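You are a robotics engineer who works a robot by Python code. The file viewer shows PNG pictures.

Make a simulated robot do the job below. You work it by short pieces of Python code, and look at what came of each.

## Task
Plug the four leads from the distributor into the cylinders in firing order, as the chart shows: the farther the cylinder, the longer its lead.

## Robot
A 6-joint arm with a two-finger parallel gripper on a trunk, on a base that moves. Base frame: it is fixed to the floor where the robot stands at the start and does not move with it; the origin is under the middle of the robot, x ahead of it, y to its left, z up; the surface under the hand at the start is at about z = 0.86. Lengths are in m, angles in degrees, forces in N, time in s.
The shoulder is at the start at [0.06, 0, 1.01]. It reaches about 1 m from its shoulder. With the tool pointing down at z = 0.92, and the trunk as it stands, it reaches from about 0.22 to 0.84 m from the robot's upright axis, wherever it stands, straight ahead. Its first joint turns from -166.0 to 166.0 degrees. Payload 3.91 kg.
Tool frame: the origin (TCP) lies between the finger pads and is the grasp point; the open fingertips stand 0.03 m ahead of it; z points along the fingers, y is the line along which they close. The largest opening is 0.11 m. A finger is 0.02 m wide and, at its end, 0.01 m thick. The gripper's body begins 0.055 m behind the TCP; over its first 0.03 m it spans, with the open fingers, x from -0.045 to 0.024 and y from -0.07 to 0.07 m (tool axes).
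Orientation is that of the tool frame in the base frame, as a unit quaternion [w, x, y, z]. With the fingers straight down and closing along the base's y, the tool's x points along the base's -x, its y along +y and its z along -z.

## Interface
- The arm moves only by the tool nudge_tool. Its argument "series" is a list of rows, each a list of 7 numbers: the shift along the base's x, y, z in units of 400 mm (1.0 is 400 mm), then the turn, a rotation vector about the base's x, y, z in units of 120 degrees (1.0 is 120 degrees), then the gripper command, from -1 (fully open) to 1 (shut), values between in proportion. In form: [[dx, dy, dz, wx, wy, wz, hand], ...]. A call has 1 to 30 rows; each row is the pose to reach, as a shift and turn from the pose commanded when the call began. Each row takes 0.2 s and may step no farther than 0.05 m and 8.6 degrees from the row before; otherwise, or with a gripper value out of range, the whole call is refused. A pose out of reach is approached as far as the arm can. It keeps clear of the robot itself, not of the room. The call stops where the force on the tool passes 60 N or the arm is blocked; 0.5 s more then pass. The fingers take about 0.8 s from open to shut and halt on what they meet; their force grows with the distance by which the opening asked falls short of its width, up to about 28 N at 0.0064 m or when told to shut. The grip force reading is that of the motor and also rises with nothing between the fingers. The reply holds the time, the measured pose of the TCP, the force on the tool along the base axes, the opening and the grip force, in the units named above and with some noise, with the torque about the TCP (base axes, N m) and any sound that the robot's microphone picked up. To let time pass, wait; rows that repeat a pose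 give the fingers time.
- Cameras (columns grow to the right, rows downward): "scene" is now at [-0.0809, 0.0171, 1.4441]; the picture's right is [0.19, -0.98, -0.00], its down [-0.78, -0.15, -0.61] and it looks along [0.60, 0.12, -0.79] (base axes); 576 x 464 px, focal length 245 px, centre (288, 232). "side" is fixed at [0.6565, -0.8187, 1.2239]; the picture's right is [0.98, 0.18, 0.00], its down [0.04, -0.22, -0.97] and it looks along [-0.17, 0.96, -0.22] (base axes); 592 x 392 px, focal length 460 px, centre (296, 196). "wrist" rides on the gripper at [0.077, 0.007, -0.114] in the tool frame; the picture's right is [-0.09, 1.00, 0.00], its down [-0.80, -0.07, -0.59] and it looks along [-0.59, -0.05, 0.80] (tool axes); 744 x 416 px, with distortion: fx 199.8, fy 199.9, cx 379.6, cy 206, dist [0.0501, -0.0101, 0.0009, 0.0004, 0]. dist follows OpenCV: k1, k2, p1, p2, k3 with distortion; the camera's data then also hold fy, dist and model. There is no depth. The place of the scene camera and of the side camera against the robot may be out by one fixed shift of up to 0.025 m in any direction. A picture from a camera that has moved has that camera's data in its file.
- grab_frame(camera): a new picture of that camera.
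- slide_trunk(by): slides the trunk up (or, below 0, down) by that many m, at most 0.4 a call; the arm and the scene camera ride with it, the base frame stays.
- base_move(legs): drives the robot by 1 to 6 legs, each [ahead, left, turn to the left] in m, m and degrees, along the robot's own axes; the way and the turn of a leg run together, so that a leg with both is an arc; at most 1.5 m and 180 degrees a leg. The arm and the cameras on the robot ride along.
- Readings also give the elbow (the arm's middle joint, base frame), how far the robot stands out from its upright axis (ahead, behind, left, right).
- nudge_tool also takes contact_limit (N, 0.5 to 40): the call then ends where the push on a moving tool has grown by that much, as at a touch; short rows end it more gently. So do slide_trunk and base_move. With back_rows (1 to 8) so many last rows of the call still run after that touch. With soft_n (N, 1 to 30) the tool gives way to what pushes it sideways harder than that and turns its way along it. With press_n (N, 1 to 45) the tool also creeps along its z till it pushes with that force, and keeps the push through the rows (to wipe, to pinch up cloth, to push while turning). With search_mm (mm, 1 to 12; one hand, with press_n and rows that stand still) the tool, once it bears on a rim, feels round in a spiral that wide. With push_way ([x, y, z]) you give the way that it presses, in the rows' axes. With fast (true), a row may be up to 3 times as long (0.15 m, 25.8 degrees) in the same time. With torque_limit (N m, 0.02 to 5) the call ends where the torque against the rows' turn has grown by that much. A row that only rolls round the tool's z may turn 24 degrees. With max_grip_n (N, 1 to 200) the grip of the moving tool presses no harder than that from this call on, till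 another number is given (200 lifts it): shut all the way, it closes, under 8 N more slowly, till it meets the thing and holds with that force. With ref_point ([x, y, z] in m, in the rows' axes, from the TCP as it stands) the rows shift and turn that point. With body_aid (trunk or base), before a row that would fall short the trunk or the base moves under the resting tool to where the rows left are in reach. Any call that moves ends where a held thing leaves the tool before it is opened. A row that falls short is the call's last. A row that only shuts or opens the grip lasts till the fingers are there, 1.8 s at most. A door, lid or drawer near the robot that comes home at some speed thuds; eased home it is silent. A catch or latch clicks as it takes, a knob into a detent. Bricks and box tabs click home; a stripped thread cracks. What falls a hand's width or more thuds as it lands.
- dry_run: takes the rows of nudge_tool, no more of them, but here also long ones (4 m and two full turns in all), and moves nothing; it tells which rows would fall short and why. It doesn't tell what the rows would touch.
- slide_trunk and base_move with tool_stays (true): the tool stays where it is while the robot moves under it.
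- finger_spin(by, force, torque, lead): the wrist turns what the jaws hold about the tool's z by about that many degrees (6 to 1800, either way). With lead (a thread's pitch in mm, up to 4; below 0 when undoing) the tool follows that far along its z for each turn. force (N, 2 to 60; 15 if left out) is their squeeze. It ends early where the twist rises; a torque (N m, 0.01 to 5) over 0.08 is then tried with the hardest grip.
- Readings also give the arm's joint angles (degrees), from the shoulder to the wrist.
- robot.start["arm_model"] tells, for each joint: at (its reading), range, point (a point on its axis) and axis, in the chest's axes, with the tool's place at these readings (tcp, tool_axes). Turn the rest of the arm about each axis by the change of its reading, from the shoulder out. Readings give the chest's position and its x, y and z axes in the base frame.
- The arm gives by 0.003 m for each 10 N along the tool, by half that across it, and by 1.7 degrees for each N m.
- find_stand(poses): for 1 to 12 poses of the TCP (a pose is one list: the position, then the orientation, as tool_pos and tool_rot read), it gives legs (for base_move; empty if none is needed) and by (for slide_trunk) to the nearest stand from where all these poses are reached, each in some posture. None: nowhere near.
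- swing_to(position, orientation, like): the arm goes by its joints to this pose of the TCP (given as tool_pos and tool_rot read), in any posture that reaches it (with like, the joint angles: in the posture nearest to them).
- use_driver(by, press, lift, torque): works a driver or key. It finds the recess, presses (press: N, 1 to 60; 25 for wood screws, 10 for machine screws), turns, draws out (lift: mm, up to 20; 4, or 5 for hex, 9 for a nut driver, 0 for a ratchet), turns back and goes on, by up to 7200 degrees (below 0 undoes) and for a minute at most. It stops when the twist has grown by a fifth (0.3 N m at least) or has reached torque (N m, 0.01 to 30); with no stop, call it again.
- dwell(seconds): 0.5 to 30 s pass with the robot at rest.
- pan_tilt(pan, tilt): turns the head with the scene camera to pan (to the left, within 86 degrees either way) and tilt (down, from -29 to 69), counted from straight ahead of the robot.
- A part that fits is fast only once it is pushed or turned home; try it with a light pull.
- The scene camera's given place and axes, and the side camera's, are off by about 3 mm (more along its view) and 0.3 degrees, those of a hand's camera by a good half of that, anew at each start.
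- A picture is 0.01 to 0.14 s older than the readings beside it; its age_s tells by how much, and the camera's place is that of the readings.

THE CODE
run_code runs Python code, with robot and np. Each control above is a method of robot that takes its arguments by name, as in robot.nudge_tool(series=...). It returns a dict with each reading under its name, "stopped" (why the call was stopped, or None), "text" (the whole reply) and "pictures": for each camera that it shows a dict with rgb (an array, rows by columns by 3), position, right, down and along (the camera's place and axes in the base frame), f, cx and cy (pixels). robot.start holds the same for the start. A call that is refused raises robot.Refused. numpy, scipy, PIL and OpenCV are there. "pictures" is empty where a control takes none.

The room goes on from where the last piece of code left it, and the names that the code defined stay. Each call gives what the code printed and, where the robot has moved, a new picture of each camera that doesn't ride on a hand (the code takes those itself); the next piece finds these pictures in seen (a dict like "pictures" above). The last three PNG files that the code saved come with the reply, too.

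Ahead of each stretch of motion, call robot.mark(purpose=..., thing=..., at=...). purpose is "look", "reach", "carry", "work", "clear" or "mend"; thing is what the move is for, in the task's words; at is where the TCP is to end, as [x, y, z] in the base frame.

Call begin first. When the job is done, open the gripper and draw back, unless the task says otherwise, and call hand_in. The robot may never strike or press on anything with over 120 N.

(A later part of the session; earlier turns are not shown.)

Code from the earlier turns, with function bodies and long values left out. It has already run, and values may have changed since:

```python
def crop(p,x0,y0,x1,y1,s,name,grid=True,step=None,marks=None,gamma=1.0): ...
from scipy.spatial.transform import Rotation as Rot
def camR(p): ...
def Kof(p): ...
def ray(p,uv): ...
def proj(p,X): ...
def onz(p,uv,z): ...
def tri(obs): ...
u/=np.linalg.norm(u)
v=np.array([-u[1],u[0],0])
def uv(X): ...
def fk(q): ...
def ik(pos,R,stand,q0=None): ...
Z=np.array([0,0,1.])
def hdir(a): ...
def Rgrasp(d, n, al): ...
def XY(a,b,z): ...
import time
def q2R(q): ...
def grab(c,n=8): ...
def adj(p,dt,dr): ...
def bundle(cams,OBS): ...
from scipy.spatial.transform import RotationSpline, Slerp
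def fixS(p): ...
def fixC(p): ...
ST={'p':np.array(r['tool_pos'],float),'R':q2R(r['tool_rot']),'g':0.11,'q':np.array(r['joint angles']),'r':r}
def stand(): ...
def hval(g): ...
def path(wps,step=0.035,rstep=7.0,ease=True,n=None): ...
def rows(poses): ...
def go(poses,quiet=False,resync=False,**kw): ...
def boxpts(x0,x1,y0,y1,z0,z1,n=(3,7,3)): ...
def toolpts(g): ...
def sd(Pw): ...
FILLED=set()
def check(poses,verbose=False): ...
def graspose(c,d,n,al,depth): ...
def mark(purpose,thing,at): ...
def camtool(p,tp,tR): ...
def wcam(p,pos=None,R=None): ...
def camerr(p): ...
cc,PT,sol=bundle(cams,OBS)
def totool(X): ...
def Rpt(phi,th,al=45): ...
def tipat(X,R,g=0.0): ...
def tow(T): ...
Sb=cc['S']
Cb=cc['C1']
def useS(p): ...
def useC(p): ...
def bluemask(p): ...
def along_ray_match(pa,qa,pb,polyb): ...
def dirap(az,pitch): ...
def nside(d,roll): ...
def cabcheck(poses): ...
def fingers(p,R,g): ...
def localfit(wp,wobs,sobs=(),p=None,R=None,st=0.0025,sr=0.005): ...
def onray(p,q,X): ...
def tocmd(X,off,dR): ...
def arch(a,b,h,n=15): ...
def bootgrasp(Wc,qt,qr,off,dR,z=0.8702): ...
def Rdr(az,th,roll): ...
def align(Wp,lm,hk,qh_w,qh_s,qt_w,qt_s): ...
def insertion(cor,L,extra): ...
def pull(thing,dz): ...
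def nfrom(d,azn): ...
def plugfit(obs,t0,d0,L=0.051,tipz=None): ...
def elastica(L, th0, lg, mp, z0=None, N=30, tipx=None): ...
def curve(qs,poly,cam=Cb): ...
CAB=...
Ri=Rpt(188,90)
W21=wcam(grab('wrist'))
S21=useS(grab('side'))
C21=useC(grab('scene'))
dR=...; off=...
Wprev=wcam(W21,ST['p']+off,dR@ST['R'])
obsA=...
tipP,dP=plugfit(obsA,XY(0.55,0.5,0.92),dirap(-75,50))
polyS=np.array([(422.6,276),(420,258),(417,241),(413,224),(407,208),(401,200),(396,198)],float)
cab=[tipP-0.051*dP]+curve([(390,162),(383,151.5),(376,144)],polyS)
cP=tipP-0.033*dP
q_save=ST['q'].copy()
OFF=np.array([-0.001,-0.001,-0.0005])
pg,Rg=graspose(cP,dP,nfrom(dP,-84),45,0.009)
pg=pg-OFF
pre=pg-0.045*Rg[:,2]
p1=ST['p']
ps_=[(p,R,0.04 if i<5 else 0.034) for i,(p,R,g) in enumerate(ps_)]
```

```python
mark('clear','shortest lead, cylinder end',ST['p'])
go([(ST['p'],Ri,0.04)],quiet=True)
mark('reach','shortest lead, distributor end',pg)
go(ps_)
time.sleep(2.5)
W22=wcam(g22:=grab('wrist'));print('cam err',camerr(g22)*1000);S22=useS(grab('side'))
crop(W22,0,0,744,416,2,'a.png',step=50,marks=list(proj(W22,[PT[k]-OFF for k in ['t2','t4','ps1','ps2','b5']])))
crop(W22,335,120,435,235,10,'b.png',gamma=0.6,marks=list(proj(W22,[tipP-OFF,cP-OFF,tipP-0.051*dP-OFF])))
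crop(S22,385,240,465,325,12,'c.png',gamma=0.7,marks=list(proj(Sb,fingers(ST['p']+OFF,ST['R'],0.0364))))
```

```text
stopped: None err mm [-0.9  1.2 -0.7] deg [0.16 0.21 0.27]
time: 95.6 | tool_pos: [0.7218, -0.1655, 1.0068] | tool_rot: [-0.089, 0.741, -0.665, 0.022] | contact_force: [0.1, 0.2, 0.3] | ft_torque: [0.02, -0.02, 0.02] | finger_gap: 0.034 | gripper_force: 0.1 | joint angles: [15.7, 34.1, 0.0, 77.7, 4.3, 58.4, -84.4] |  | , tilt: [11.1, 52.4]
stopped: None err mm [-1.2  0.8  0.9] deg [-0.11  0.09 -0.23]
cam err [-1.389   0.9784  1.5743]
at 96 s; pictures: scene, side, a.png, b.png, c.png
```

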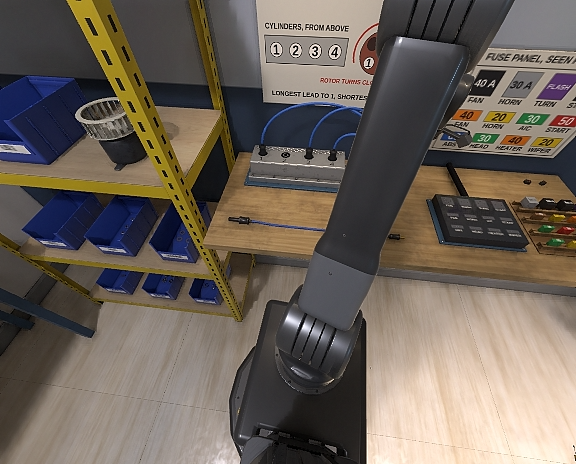

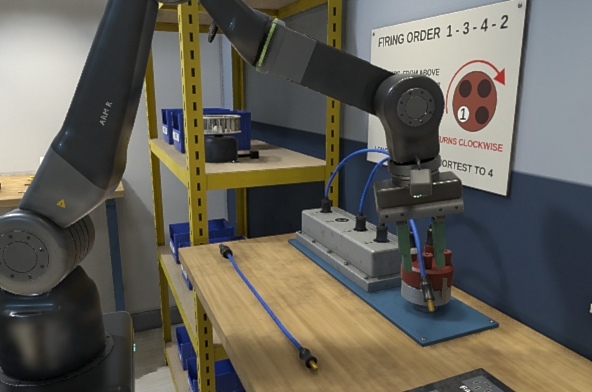

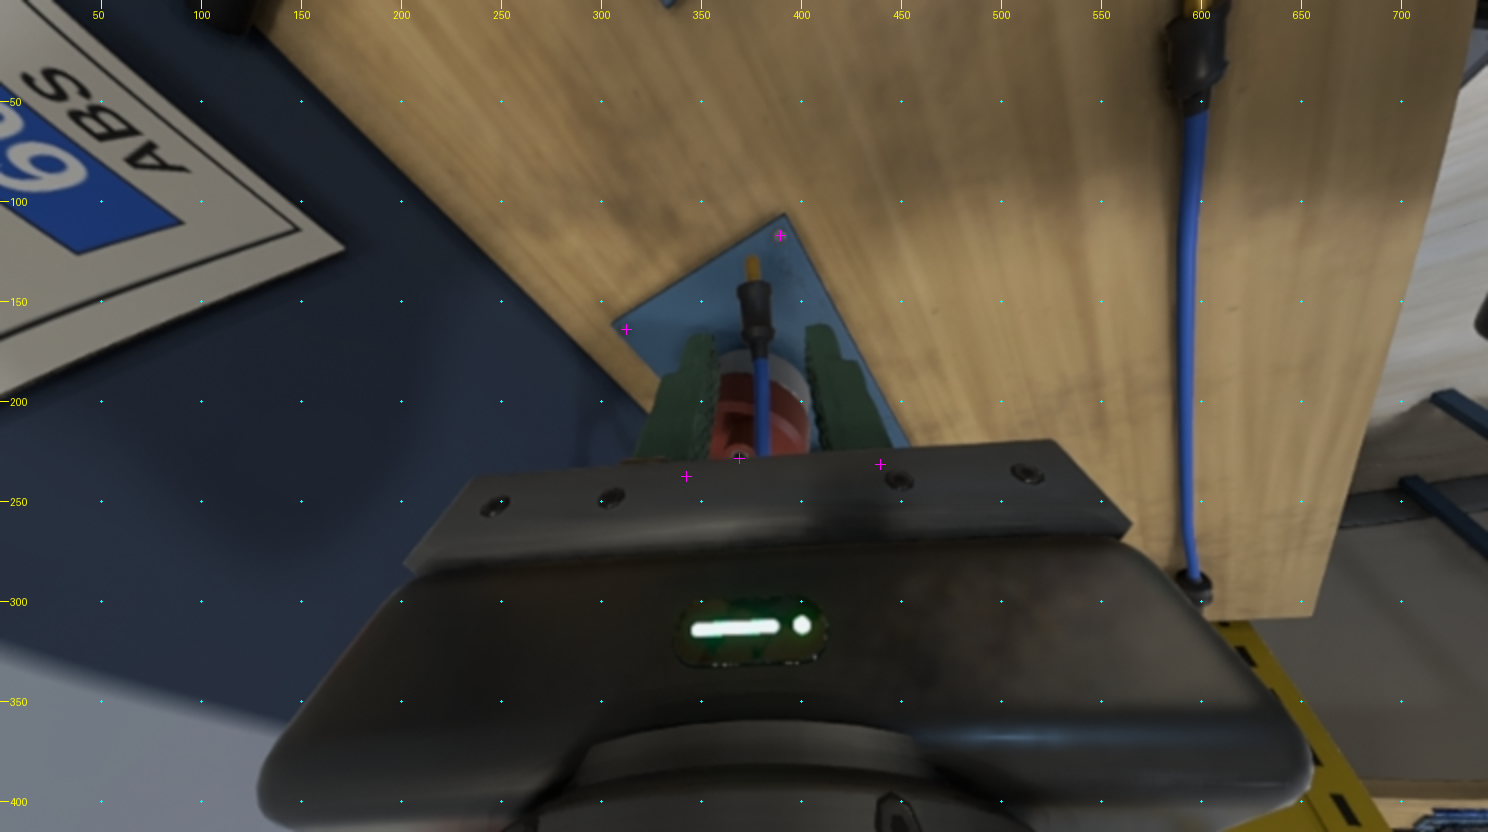

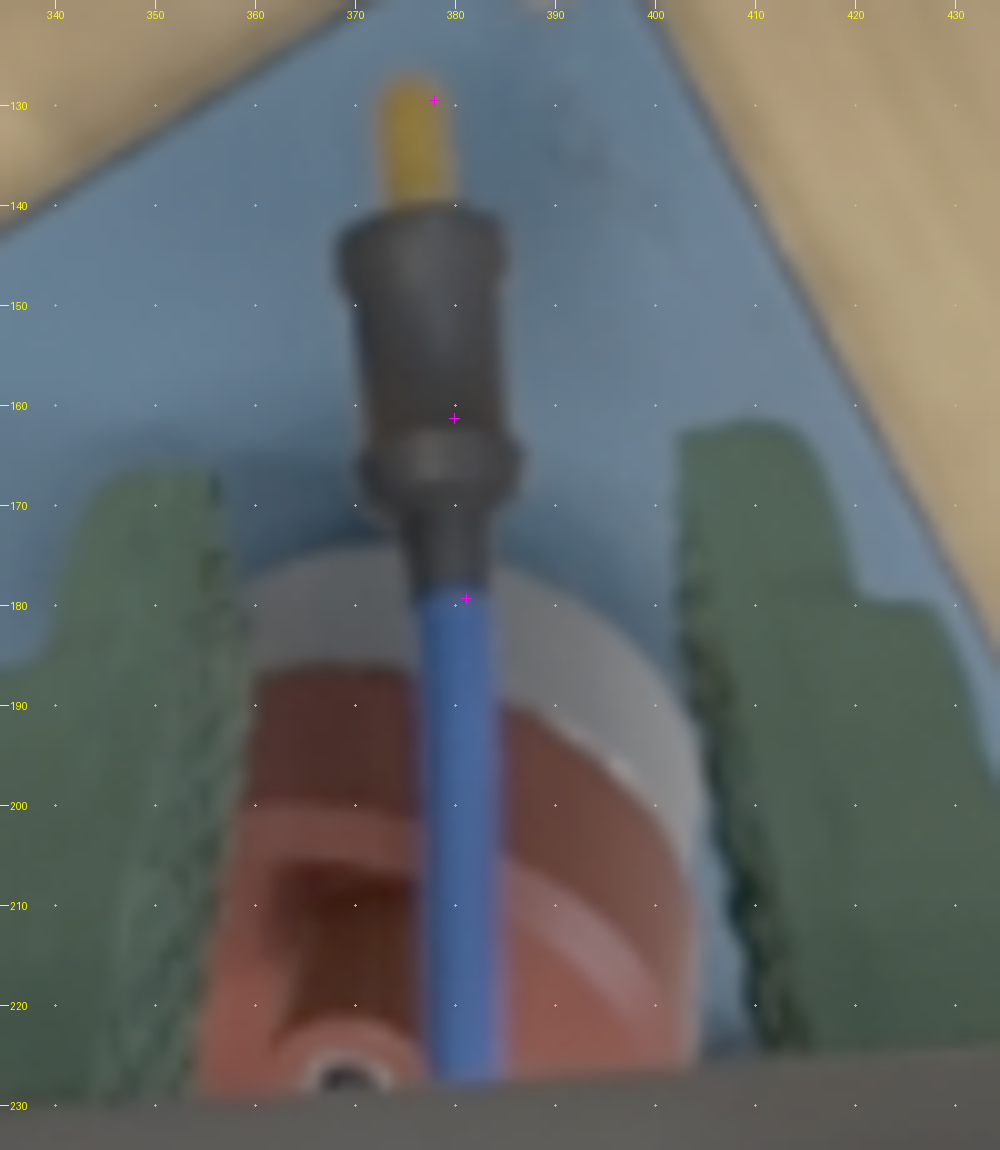

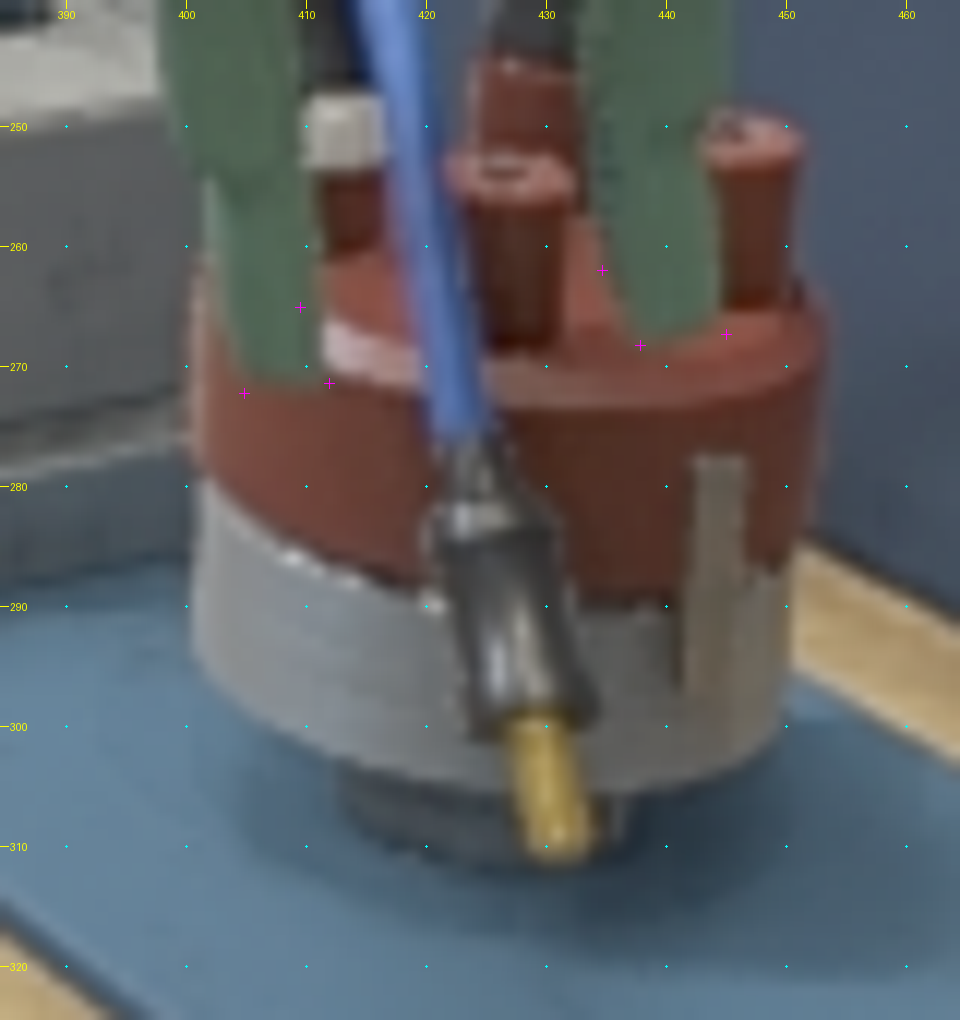

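```python
off,dR=localfit(W22,[(PT['ps1'],(389.3,117.3),0.8),(PT['t2'],(369.2,227.8),0.7)],[((.01,.0182,.03),(411.2,271.7),0.6),((.01,-.0182,.03),(437.7,268.5),0.6)],st=0.003)
Wc=wcam(W22,ST['p']+off,dR@ST['R'])
tipP,dP=plugfit([(Wc,0,(375.6,127.3),0.5),(Wc,1,(379.7,178.3),0.5),(Sb,0,(431.2,311.0),0.4),(Sb,1,(423.4,276.0),0.4),(Wprev,0,(158.3,168.3),2.5),(Wprev,1,(182,200.5),2.5),(Cb,0,(401.3,183.5),0.9),(Cb,1,(394.7,171.3),0.9)],tipP,dP)
tipc=tocmd(onray(Wc,(375.6,127.3),tipP),off,dR);rearc=tocmd(onray(Wc,(379.7,178.3),tipP-0.051*dP),off,dR);dc=(tipc-rearc)/np.linalg.norm(tipc-rearc)
print(np.linalg.norm(tipc-rearc),np.degrees(np.arctan2(dc[1],dc[0])),np.degrees(np.arcsin(-dc[2])))
pg,Rg=graspose(tipc-0.033*dc,dc,nfrom(dc,-84),45,0.009)
dl=ST['R'].T@(pg-ST['p']);print(dl,np.degrees(Rot.from_matrix(ST['R'].T@Rg).as_rotvec()))
assert abs(dl[0])<0.005 and abs(dl[1])<0.004 and abs(dl[2]-0.045)<0.005
ps_=[(p,R,0.034) for p,R,g in path([(pg,Rg,0.034)],step=0.016)]
check([(p+off,R,g) for p,R,g in ps_])
mark('reach','shortest lead, distributor end',pg)
go(ps_+[(pg,Rg,0.034),(pg,Rg,0.0)])
W23=wcam(g23:=grab('wrist'));print('cam err',camerr(g23)*1000);S23=useS(grab('side'))
crop(W23,335,130,435,235,10,'b.png',gamma=0.6,marks=list(proj(W23,[tipc,rearc])))
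crop(S23,390,250,465,325,12,'c.png',gamma=0.7)
```

```text
off mm [-1.4606 -0.5643 -0.609 ] deg [ 0.0458  0.0004 -0.019 ] res [ 0.1 -0.6 -0.3  1.2  0.7 -0.5 -0.4 -0.5]
tip [0.5584 0.5172 0.9153] az,pitch [-72.0424  48.4841] sd [0.0004 0.0006 0.0006 1.0919 1.393 ] res [ 0.2  0.8 -0.1 -0.1 -0.1 -0.7  0.   1.8 -0.3  0.8 -0.8  1.   0.8 -0.8  0.7 -0.8]
0.05135564917445791 -71.90718993581147 48.194690099178814
[ 0.0022 -0.001   0.0433] [ 1.2283  0.7657 -0.1011]
5 rows; q end [ 16.  38.  80.   4.  51. -84.] min|J5| 51.0 max step [0. 1. 1. 0. 2. 0.]
[]
time: 97.6 | tool_pos: [0.7297, -0.1625, 0.9629] | tool_rot: [-0.094, 0.742, -0.663, 0.032] | contact_force: [0.2, -0.1, -0.3] | mean force: [0.09, -0.07, 0.04] | ft_torque: [-0.04, 0.01, 0.02] | finger_gap: 0.016 | gripper_force: 28.1 | joint angles: [15.4, 37.8, 0.0, 79.8, 3.7, 51.4, -84.3] |  | , tilt: [11.1, 52.4]
stopped: None err mm [-1.1  1.4 -0.4] deg [0.16 0.15 0.06]
cam err [-1.7217 -0.83    1.3881]
at 98 s; pictures: scene, side, b.png, c.png
```

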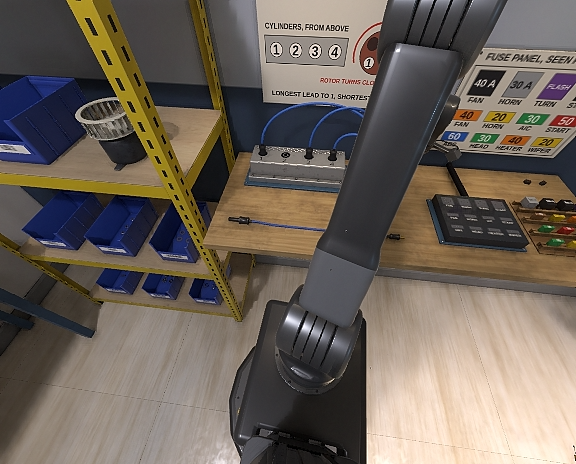

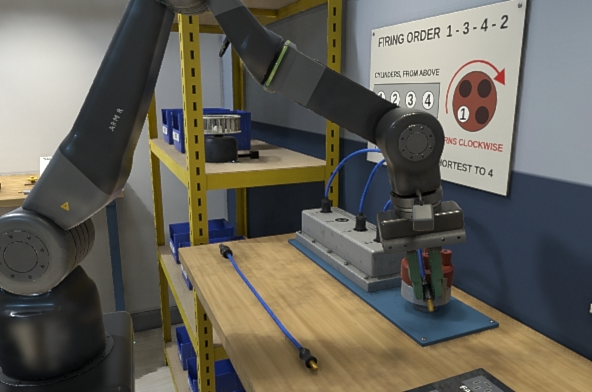

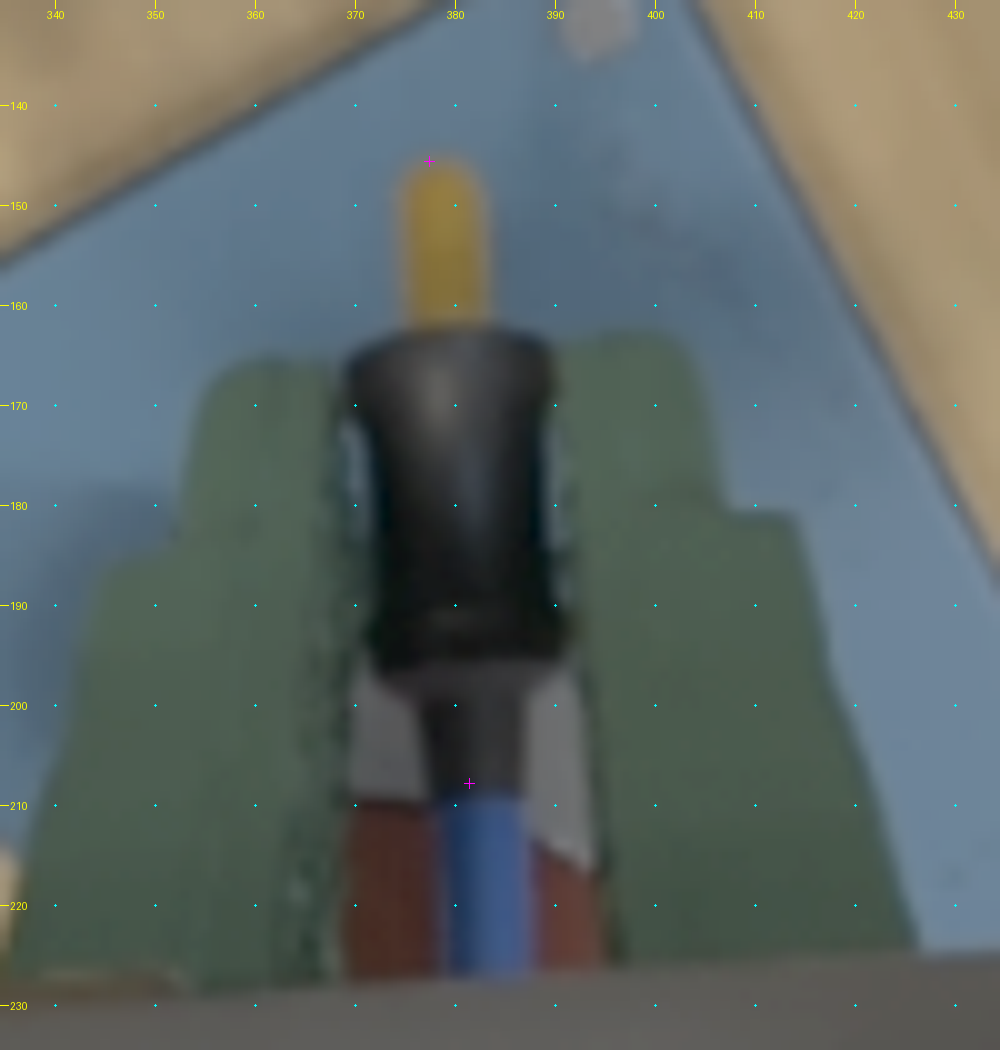

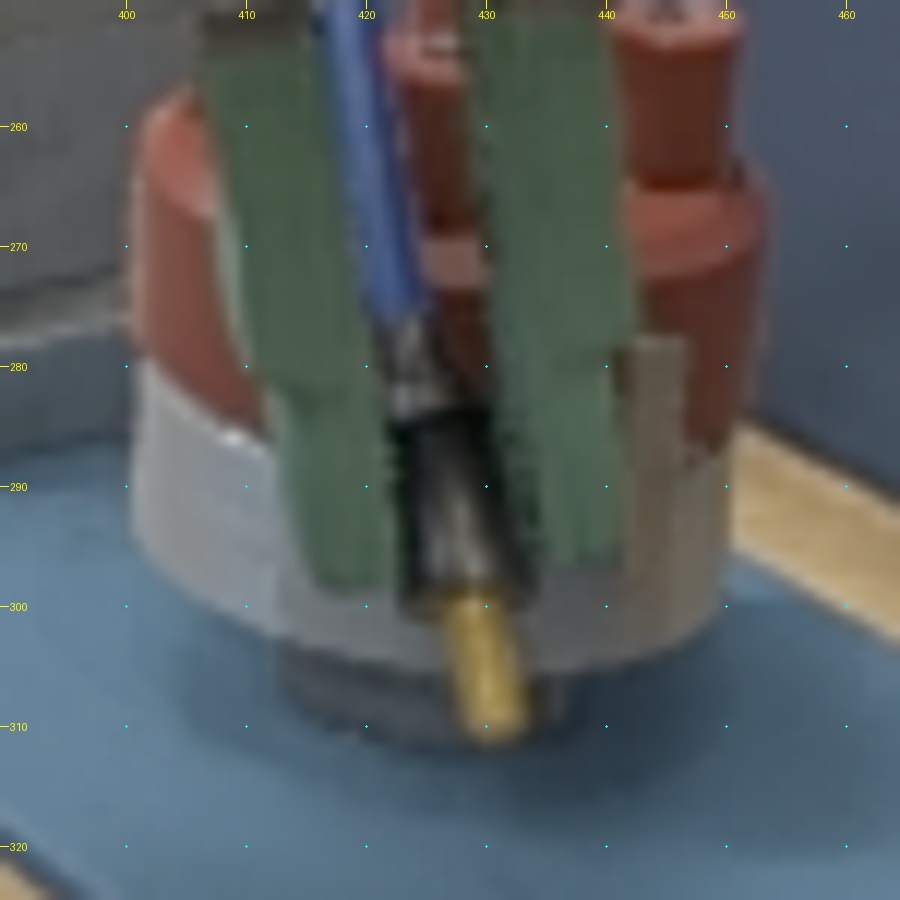

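```python
tipT=totool(onray(W23,(378.4,145.6),tipc));rearT=totool(onray(W23,(382.4,209),rearc));dT=(tipT-rearT)/np.linalg.norm(tipT-rearT);frontT=tipT-0.0153*dT
print(tipT,rearT,dT)
del CAB['A']
Ri=Rpt(-65,90);OFF=np.array([-0.0012,-0.0007,0.0003])
hole=PT['t4']-OFF
Rm=Slerp([0,1],Rot.from_matrix([ST['R'],Ri]))
t0=tow(tipT)
wp=[tipat(XY(0.535,0.522,0.975),Rm(0.42).as_matrix()),tipat(XY(0.505,0.555,1.008),Rm(0.85).as_matrix()),tipat(hole+0.026*Z+0.003*u-0.008*v,Ri),tipat(hole+0.010*Z,Ri)]
ps_=path(wp,step=0.02,rstep=6)
check([(p+OFF,R,0.016) for p,R,g in ps_],True);cabcheck([(p+OFF,R,0.016) for p,R,g in ps_])
print([np.round(uv(p+R@tipT),3) for p,R,g in ps_])
t=robot.dry_run(series=rows(ps_))['text'];print(t);assert 'every row' in t
mark('carry','shortest lead, distributor end, to tower 4',tipat(hole-0.016*Z,Ri)[0])
go(ps_)
W24=wcam(g24:=grab('wrist'));print('cam err',camerr(g24)*1000);S24=useS(grab('side'))
crop(W24,320,105,460,230,9,'a.png',gamma=0.7,marks=list(proj(W24,[tow(tipT),tow(frontT),tow(rearT)]+[PT[k]-OFF for k in ['t1','t2','t3','t4']])))
crop(S24,400,205,475,275,15,'b.png',gamma=0.7,marks=list(proj(S24,[tow(tipT)+OFF,tow(rearT)+OFF,PT['t4']])))
```

```text
[0.0197 0.0007 0.047 ] [-0.0174  0.0007  0.0101] [0.7088 0.0007 0.7054]
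0 [0.5401 0.5168 0.9704] [ 16.  37.  79.   6.  53. -87.] 0.016
1 [0.5388 0.5169 0.9849] [ 17.  37.  76.  10.  58. -91.] 0.016
2 [0.5365 0.5172 1.004 ] [ 19.  37.  73.  15.  64. -97.] 0.016
3 [0.5337 0.5178 1.0202] [  21.   37.   69.   20.   71. -101.] 0.016
4 [0.5307 0.5195 1.0327] [  23.   38.   66.   25.   77. -104.] 0.016
5 [0.5273 0.5263 1.0437] [  24.   40.   62.   29.   83. -106.] 0.016
6 [0.5235 0.5369 1.0529] [  25.   42.   57.   33.   89. -108.] 0.016
7 [0.5183 0.552  1.0572] [  25.   45.   52.   37.   95. -108.] 0.016
8 [0.5132 0.5705 1.0537] [  24.   48.   48.   41.   98. -108.] 0.016
9 [0.5086 0.5879 1.0465] [  24.   51.   44.   43.  100. -108.] 0.016
10 [0.5057 0.5962 1.0352] [  23.   53.   43.   43.   99. -108.] 0.016
11 [0.5048 0.5984 1.0288] [  23.   53.   43.   43.   98. -108.] 0.016
12 rows; q end [  23.   53.   43.   43.   98. -108.] min|J5| 53.0 max step [2. 3. 5. 5. 7. 5.]
[(('finger', 't3'), 19, 11), (('body', 'wall'), 25, 11), (('finger', 't1'), 25, 11), (('finger', 't4'), 28, 11), (('finger', 't2'), 30, 11), (('finger', 'dist'), 38, 1)]
D {'finger': [92, 90, 84, 75, 68, 62, 55, 46, 36, 32, 32, 32], 'body': [63, 67, 75, 86, 96, 103, 107, 108, 103, 96, 86, 82], 'cam': [182, 188, 195, 202, 205, 206, 204, 198, 189, 181, 176, 174]}
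C {'finger': [110, 107, 101, 92, 86, 78, 67, 54, 42, 33, 28, 26], 'body': [80, 83, 90, 98, 104, 107, 109, 108, 102, 94, 86, 82], 'cam': [200, 205, 212, 217, 219, 218, 213, 205, 194, 186, 180, 178]}
[array([0.557, 0.518, 0.922]), array([0.553, 0.519, 0.936]), array([0.546, 0.52 , 0.954]), array([0.538, 0.521, 0.969]), array([0.531, 0.524, 0.982]), array([0.523, 0.531, 0.993]), array([0.514, 0.541, 1.003]), array([0.504, 0.556, 1.008]), array([0.496, 0.574, 1.006]), array([0.49 , 0.591, 0.999]), array([0.487, 0.6  , 0.988]), array([0.486, 0.602, 0.981])]
every row is in reach
time: 100.5 | tool_pos: [0.778, -0.0886, 1.0286] | tool_rot: [-0.205, 0.78, -0.495, -0.324] | contact_force: [-0.3, -0.1, -0.8] | ft_torque: [0.01, -0.03, 0.0] | finger_gap: 0.016 | gripper_force: 28.4 | joint angles: [23.1, 53.0, 0.0, 43.4, 42.6, 98.2, -107.9] |  | , tilt: [11.1, 52.4]
stopped: None err mm [-0.9  0.3  0.1] deg [0.05 0.08 0.22]
cam err [-1.4597 -0.805   0.1746]
at 101 s; pictures: scene, side, a.png, b.png
```

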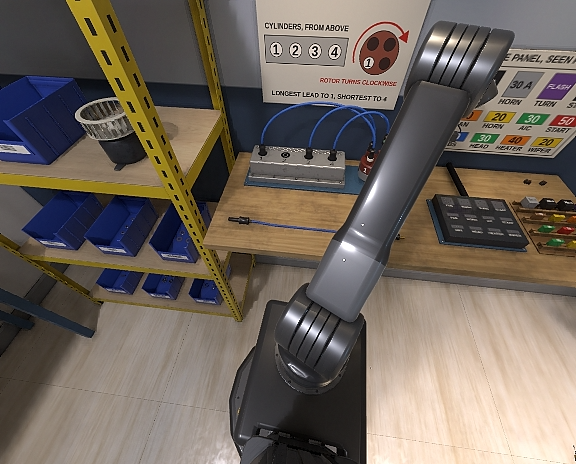

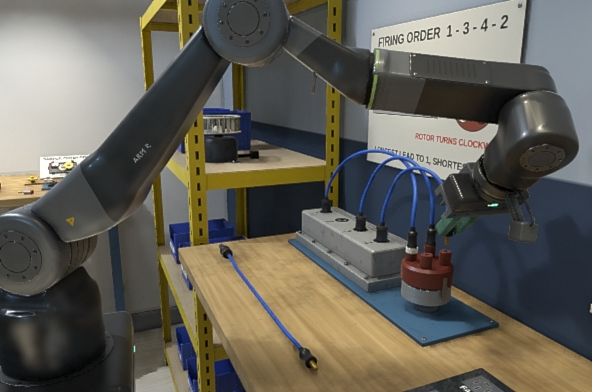

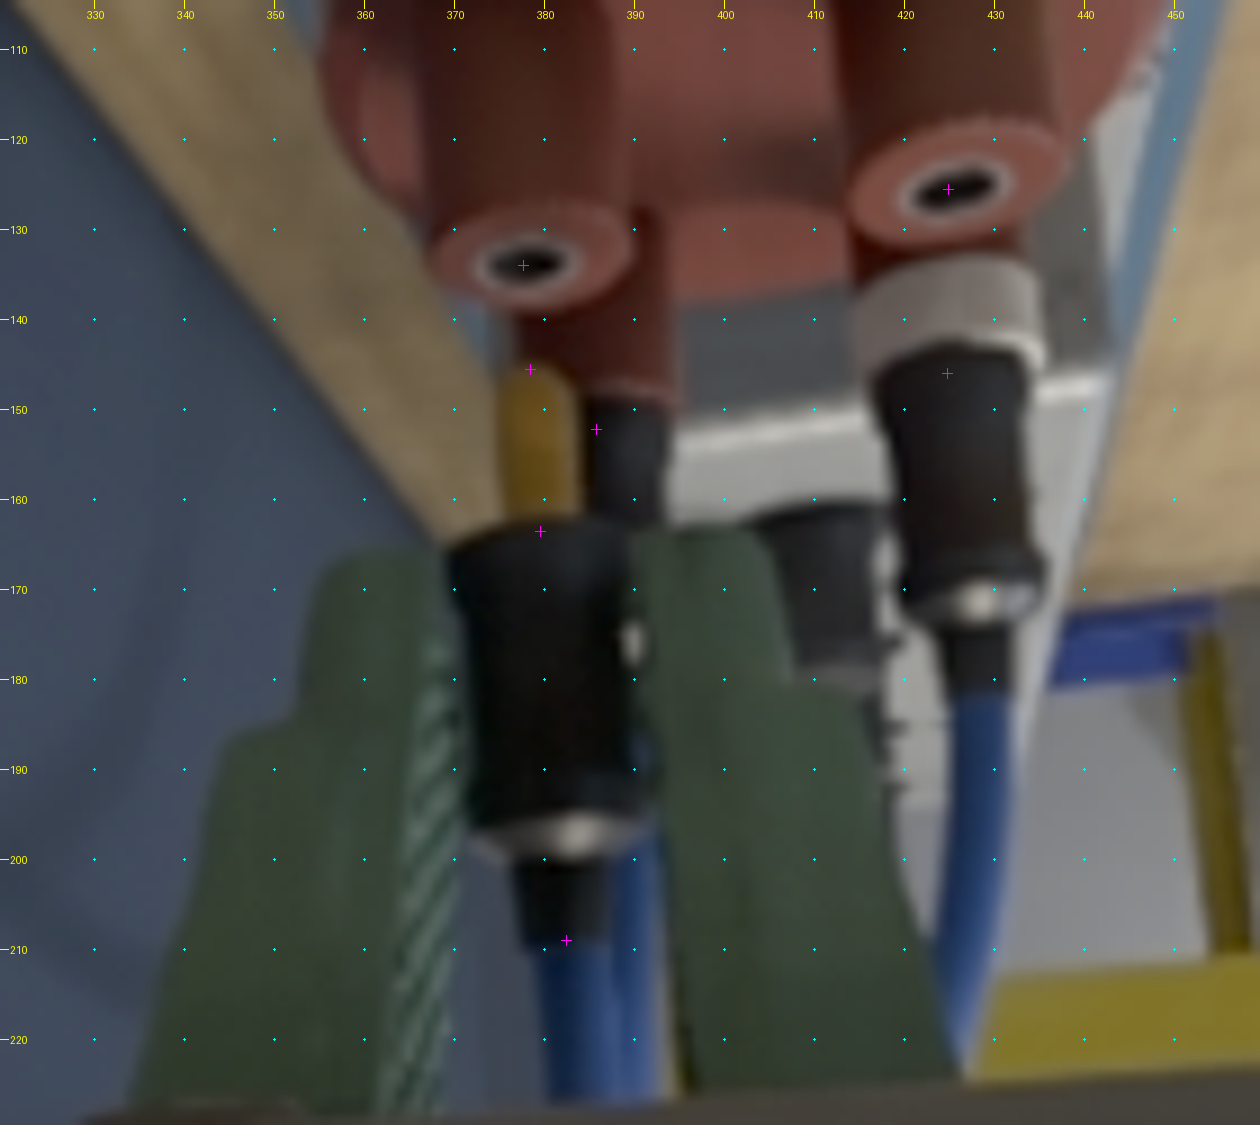

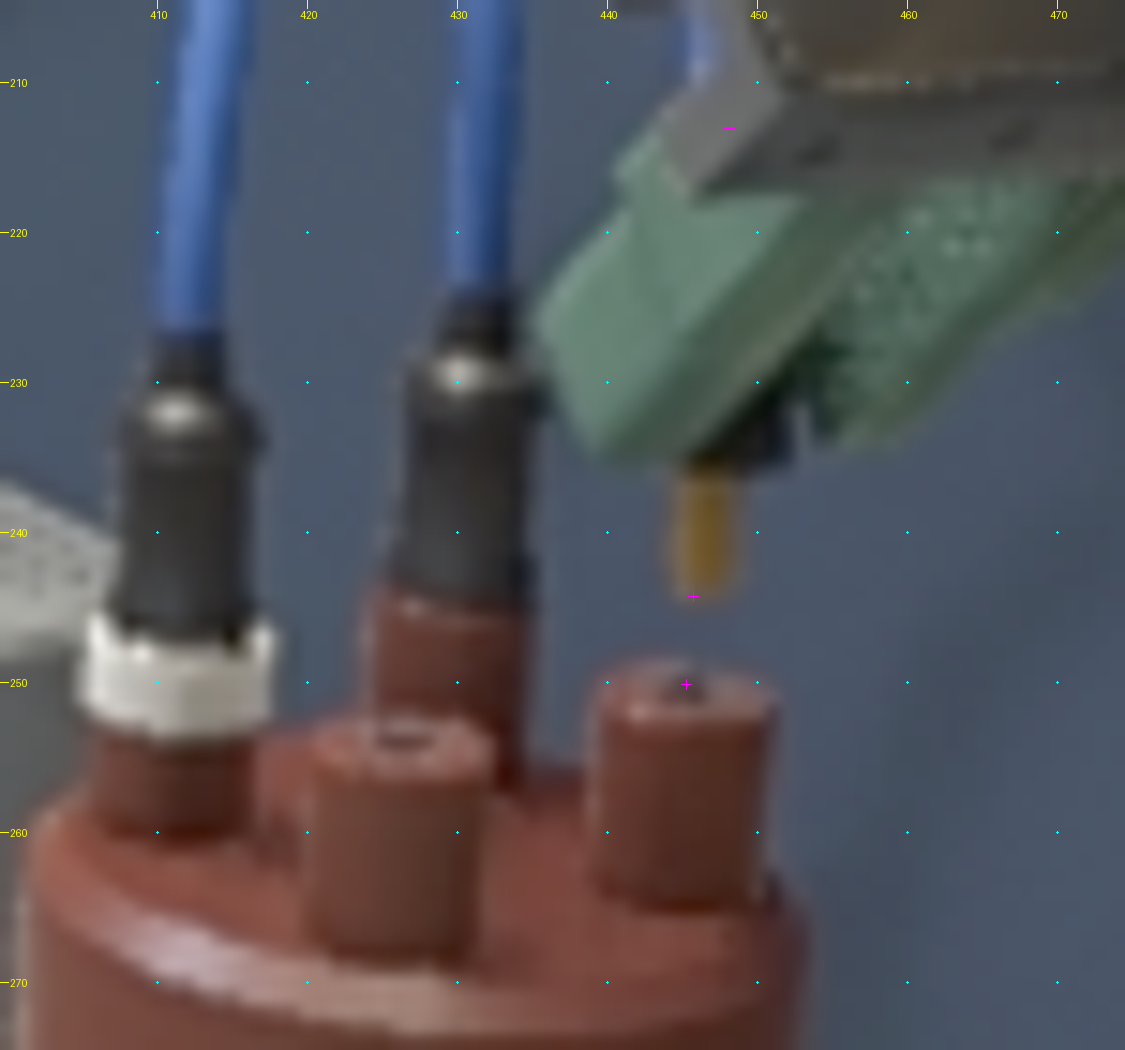

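```python
c1_,c2_=align(W24,[(PT['t4'],(378.2,133.8),0.35),(PT['t2'],(425.5,125.5),0.35)],'t4',(378.2,133.8),(445.2,250.2),(378.7,145.3),(446.2,244.6))
cor=0.6*c1_+0.4*c2_;print(cor*1000)
assert np.linalg.norm(cor[:2])<0.003 and -0.013<cor[2]<-0.007
ps_,seat=insertion(cor,0.0165,0.0085)
mark('work','shortest lead into tower 4',seat)
r=go(ps_,contact_limit=28)
print('vs seat',(np.array(r['tool_pos'])-seat)*1000)
W25=wcam(grab('wrist'))
crop(W25,320,120,450,230,9,'a.png',gamma=0.6)
```

```text
off mm [-0.8681 -0.4026  0.3028] deg [ 0.0288 -0.0423  0.0326] res [ 0.1  0.3 -0.  -0.3]
tri [ -0.6366   0.9519 -10.1925] [array([-0. , -0.1]), array([-0.1, -0.3])] [array([0., 0.]), array([0., 0.])] model [ -0.3569  -0.3161 -10.005 ]
[ -0.5247   0.4447 -10.1175]
time: 102.9 | tool_pos: [0.7787, -0.0885, 1.0012] | tool_rot: [-0.209, 0.778, -0.494, -0.326] | contact_force: [-0.4, -1.9, 16.9] | ft_torque: [0.31, 0.18, -0.03] | finger_gap: 0.016 | gripper_force: 27.8 | joint angles: [23.2, 54.9, 0.0, 44.8, 42.9, 96.1, -110.3] |  | , tilt: [11.1, 52.4] | heard: snap
stopped: None err mm [ 0.3 -0.   7.9] deg [0.6  0.09 0.1 ]
vs seat [ 0.2985 -0.0491 -0.645 ]
at 103 s; pictures: scene, side, a.png
```

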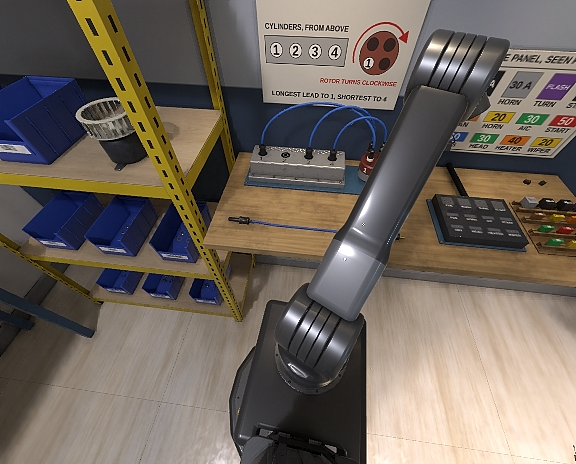

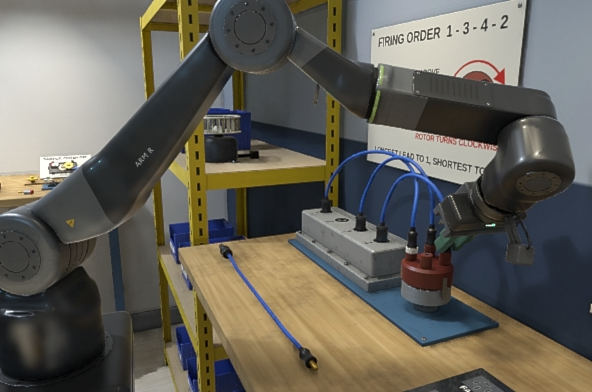

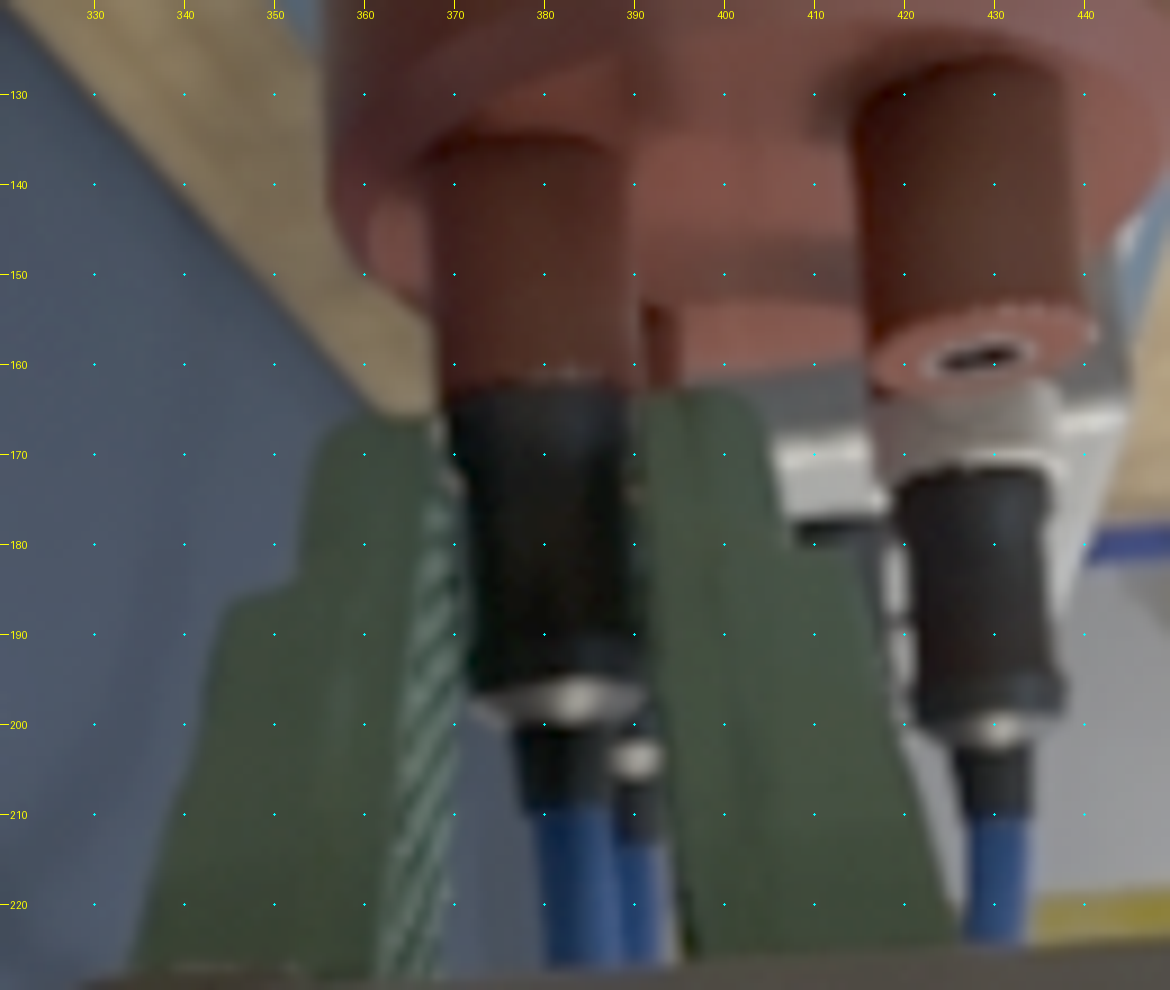

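```python
r=pull('shortest lead in tower 4',0.0103)
FILLED.add('t4')
CAB['A']=np.array([PT['c4']+0.04*Z]+[XY(*q) for q in [(0.333,0.578,1.02),(0.35,0.572,1.06),(0.385,0.568,1.085),(0.425,0.573,1.09),(0.46,0.586,1.072),(0.481,0.598,1.04)]]+[PT['t4']+0.036*Z])
tB=XY(0.0245,0.3415,0.8702);rB=XY(0.099,0.341,0.8702);dB=(tB-rB)/np.linalg.norm(tB-rB)
OFF=np.array([-0.001,-0.002,-0.002])
pg,Rg=graspose(tB-0.0545*dB-OFF,dB,Z,45,0.009)
pre=pg+0.035*Z-0.02*dB
p1=ST['p']
ps_=path([(p1-0.045*Ri[:,2],Ri,0.03),(XY(0.525,0.49,1.06),Rpt(262,70),0.03),(XY(0.37,0.39,1.02),Rpt(198,44),0.03),(XY(0.20,0.35,0.965),Rpt(145,17),0.036),(pre,Rg,0.036)],step=0.042,rstep=8.2)
ps_=[(p,R,0.03 if i<6 else 0.036) for i,(p,R,g) in enumerate(ps_)]
check(ps_);cabcheck(ps_);check([(pg,Rg,0.036)])
```

```text
time: 103.8 | tool_pos: [0.7787, -0.088, 1.0016] | tool_rot: [-0.203, 0.78, -0.497, -0.323] | contact_force: [-0.8, -2.9, -5.3] | mean force: [-0.95, -2.21, -4.57] | ft_torque: [-0.09, -0.01, 0.06] | finger_gap: 0.016 | gripper_force: 28.1 | joint angles: [22.9, 54.4, 0.0, 45.1, 42.2, 95.9, -109.8] |  | , tilt: [11.1, 52.4]
stopped: None err mm [ 0.3  0.5 -2. ] deg [-0.26  0.16  0.09]
27 rows; q end [-17.  30. 108.  63.  51.  58.] min|J5| 51.0 max step [ 4.  7.  9.  9.  7. 13.]
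[(('finger', 't4'), 2, 0), (('finger', 't2'), 15, 0), (('body', 'wall'), 24, 0), (('finger', 't1'), 29, 0), (('finger', 't3'), 29, 0), (('finger', 'dist'), 34, 0), (('finger', 'table'), 37, 26)]
D {'finger': [36, 56, 55, 59, 66, 76, 87, 94, 99, 104, 111, 121, 133, 149, 165, 174, 181, 189, 197, 205, 214, 221, 214, 209, 206, 205, 206], 'body': [82, 112, 115, 114, 115, 118, 121, 120, 117, 114, 112, 112, 115, 122, 131, 136, 139, 144, 146, 148, 151, 157, 166, 170, 167, 166, 166], 'cam': [182, 206, 206, 209, 214, 221, 228, 232, 233, 233, 232, 233, 236, 241, 244, 246, 246, 244, 240, 236, 229, 224, 219, 218, 217, 217, 216]}
C {'finger': [37, 58, 64, 72, 83, 96, 110, 121, 130, 138, 148, 159, 171, 171, 172, 173, 174, 175, 176, 178, 181, 184, 190, 198, 209, 218, 223], 'body': [85, 113, 117, 119, 124, 129, 136, 138, 139, 138, 138, 137, 137, 137, 137, 136, 137, 133, 130, 129, 129, 132, 137, 144, 153, 161, 165], 'cam': [186, 210, 215, 221, 230, 240, 250, 256, 258, 259, 258, 255, 252, 248, 244, 241, 237, 234, 230, 227, 223, 221, 219, 220, 224, 228, 230]}
A {'finger': [11, 23, 27, 37, 52, 69, 86, 100, 113, 126, 137, 145, 148, 152, 157, 161, 165, 170, 177, 184, 192, 203, 217, 231, 246, 259, 265], 'body': [54, 83, 88, 91, 95, 101, 108, 112, 114, 113, 112, 114, 116, 118, 123, 127, 131, 135, 139, 144, 150, 154, 162, 172, 185, 196, 201], 'cam': [149, 173, 179, 188, 200, 211, 221, 228, 232, 234, 233, 235, 235, 235, 237, 240, 242, 242, 244, 245, 245, 246, 249, 253, 258, 262, 265]}
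1 rows; q end [-19.  35. 107.  68.  47.  52.] min|J5| 47.0 max step [ 42.  19.  62.  26.  49. 162.]
[(('finger', 'table'), 2, 0), (('body', 'table'), 38, 0)]
at 104 s; pictures: scene, side
```

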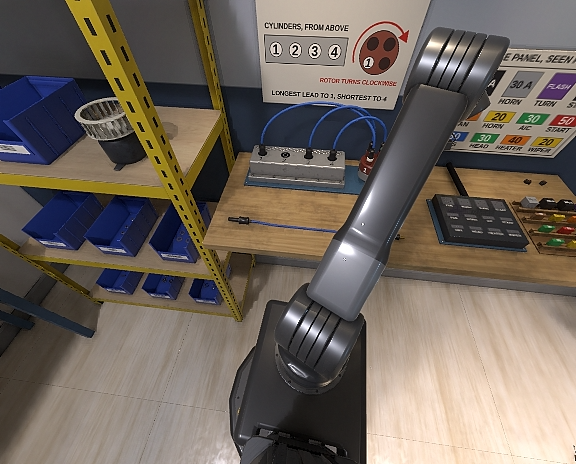

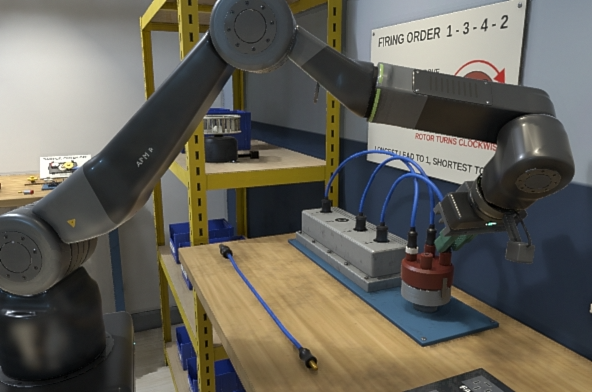

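```python
mark('clear','shortest lead, distributor end',ST['p'])
go([(ST['p'],Ri,0.03)],quiet=True)
mark('reach','second-longest lead, cylinder end',pg)
go(ps_)
W26=wcam(g26:=grab('wrist'));print('cam err',camerr(g26)*1000)
crop(W26,500,90,744,330,5,'a.png',marks=list(proj(W26,[PT[k]-OFF for k in ['b1','b2','ps0']])))
crop(W26,330,110,450,235,9,'b.png',gamma=0.6,marks=list(proj(W26,[tB-OFF,rB-OFF])))
```

```text
stopped: None err mm [-2.6  0.1 -1.9] deg [-0.24  0.19  0.04]
time: 111.4 | tool_pos: [0.3454, 0.0961, 0.925] | tool_rot: [-0.335, 0.44, 0.813, 0.181] | contact_force: [0.1, -0.4, 0.0] | ft_torque: [0.0, 0.01, -0.04] | finger_gap: 0.036 | gripper_force: 0.1 | joint angles: [-17.3, 29.4, 0.0, 107.9, 62.5, 50.6, 58.3] |  | , tilt: [11.1, 52.4]
stopped: None err mm [-2.2 -0.2 -1.5] deg [-0.21 -0.1  -0.03]
cam err [-3.3692  0.2484 -0.4417]
at 111 s; pictures: scene, side, a.png, b.png
```

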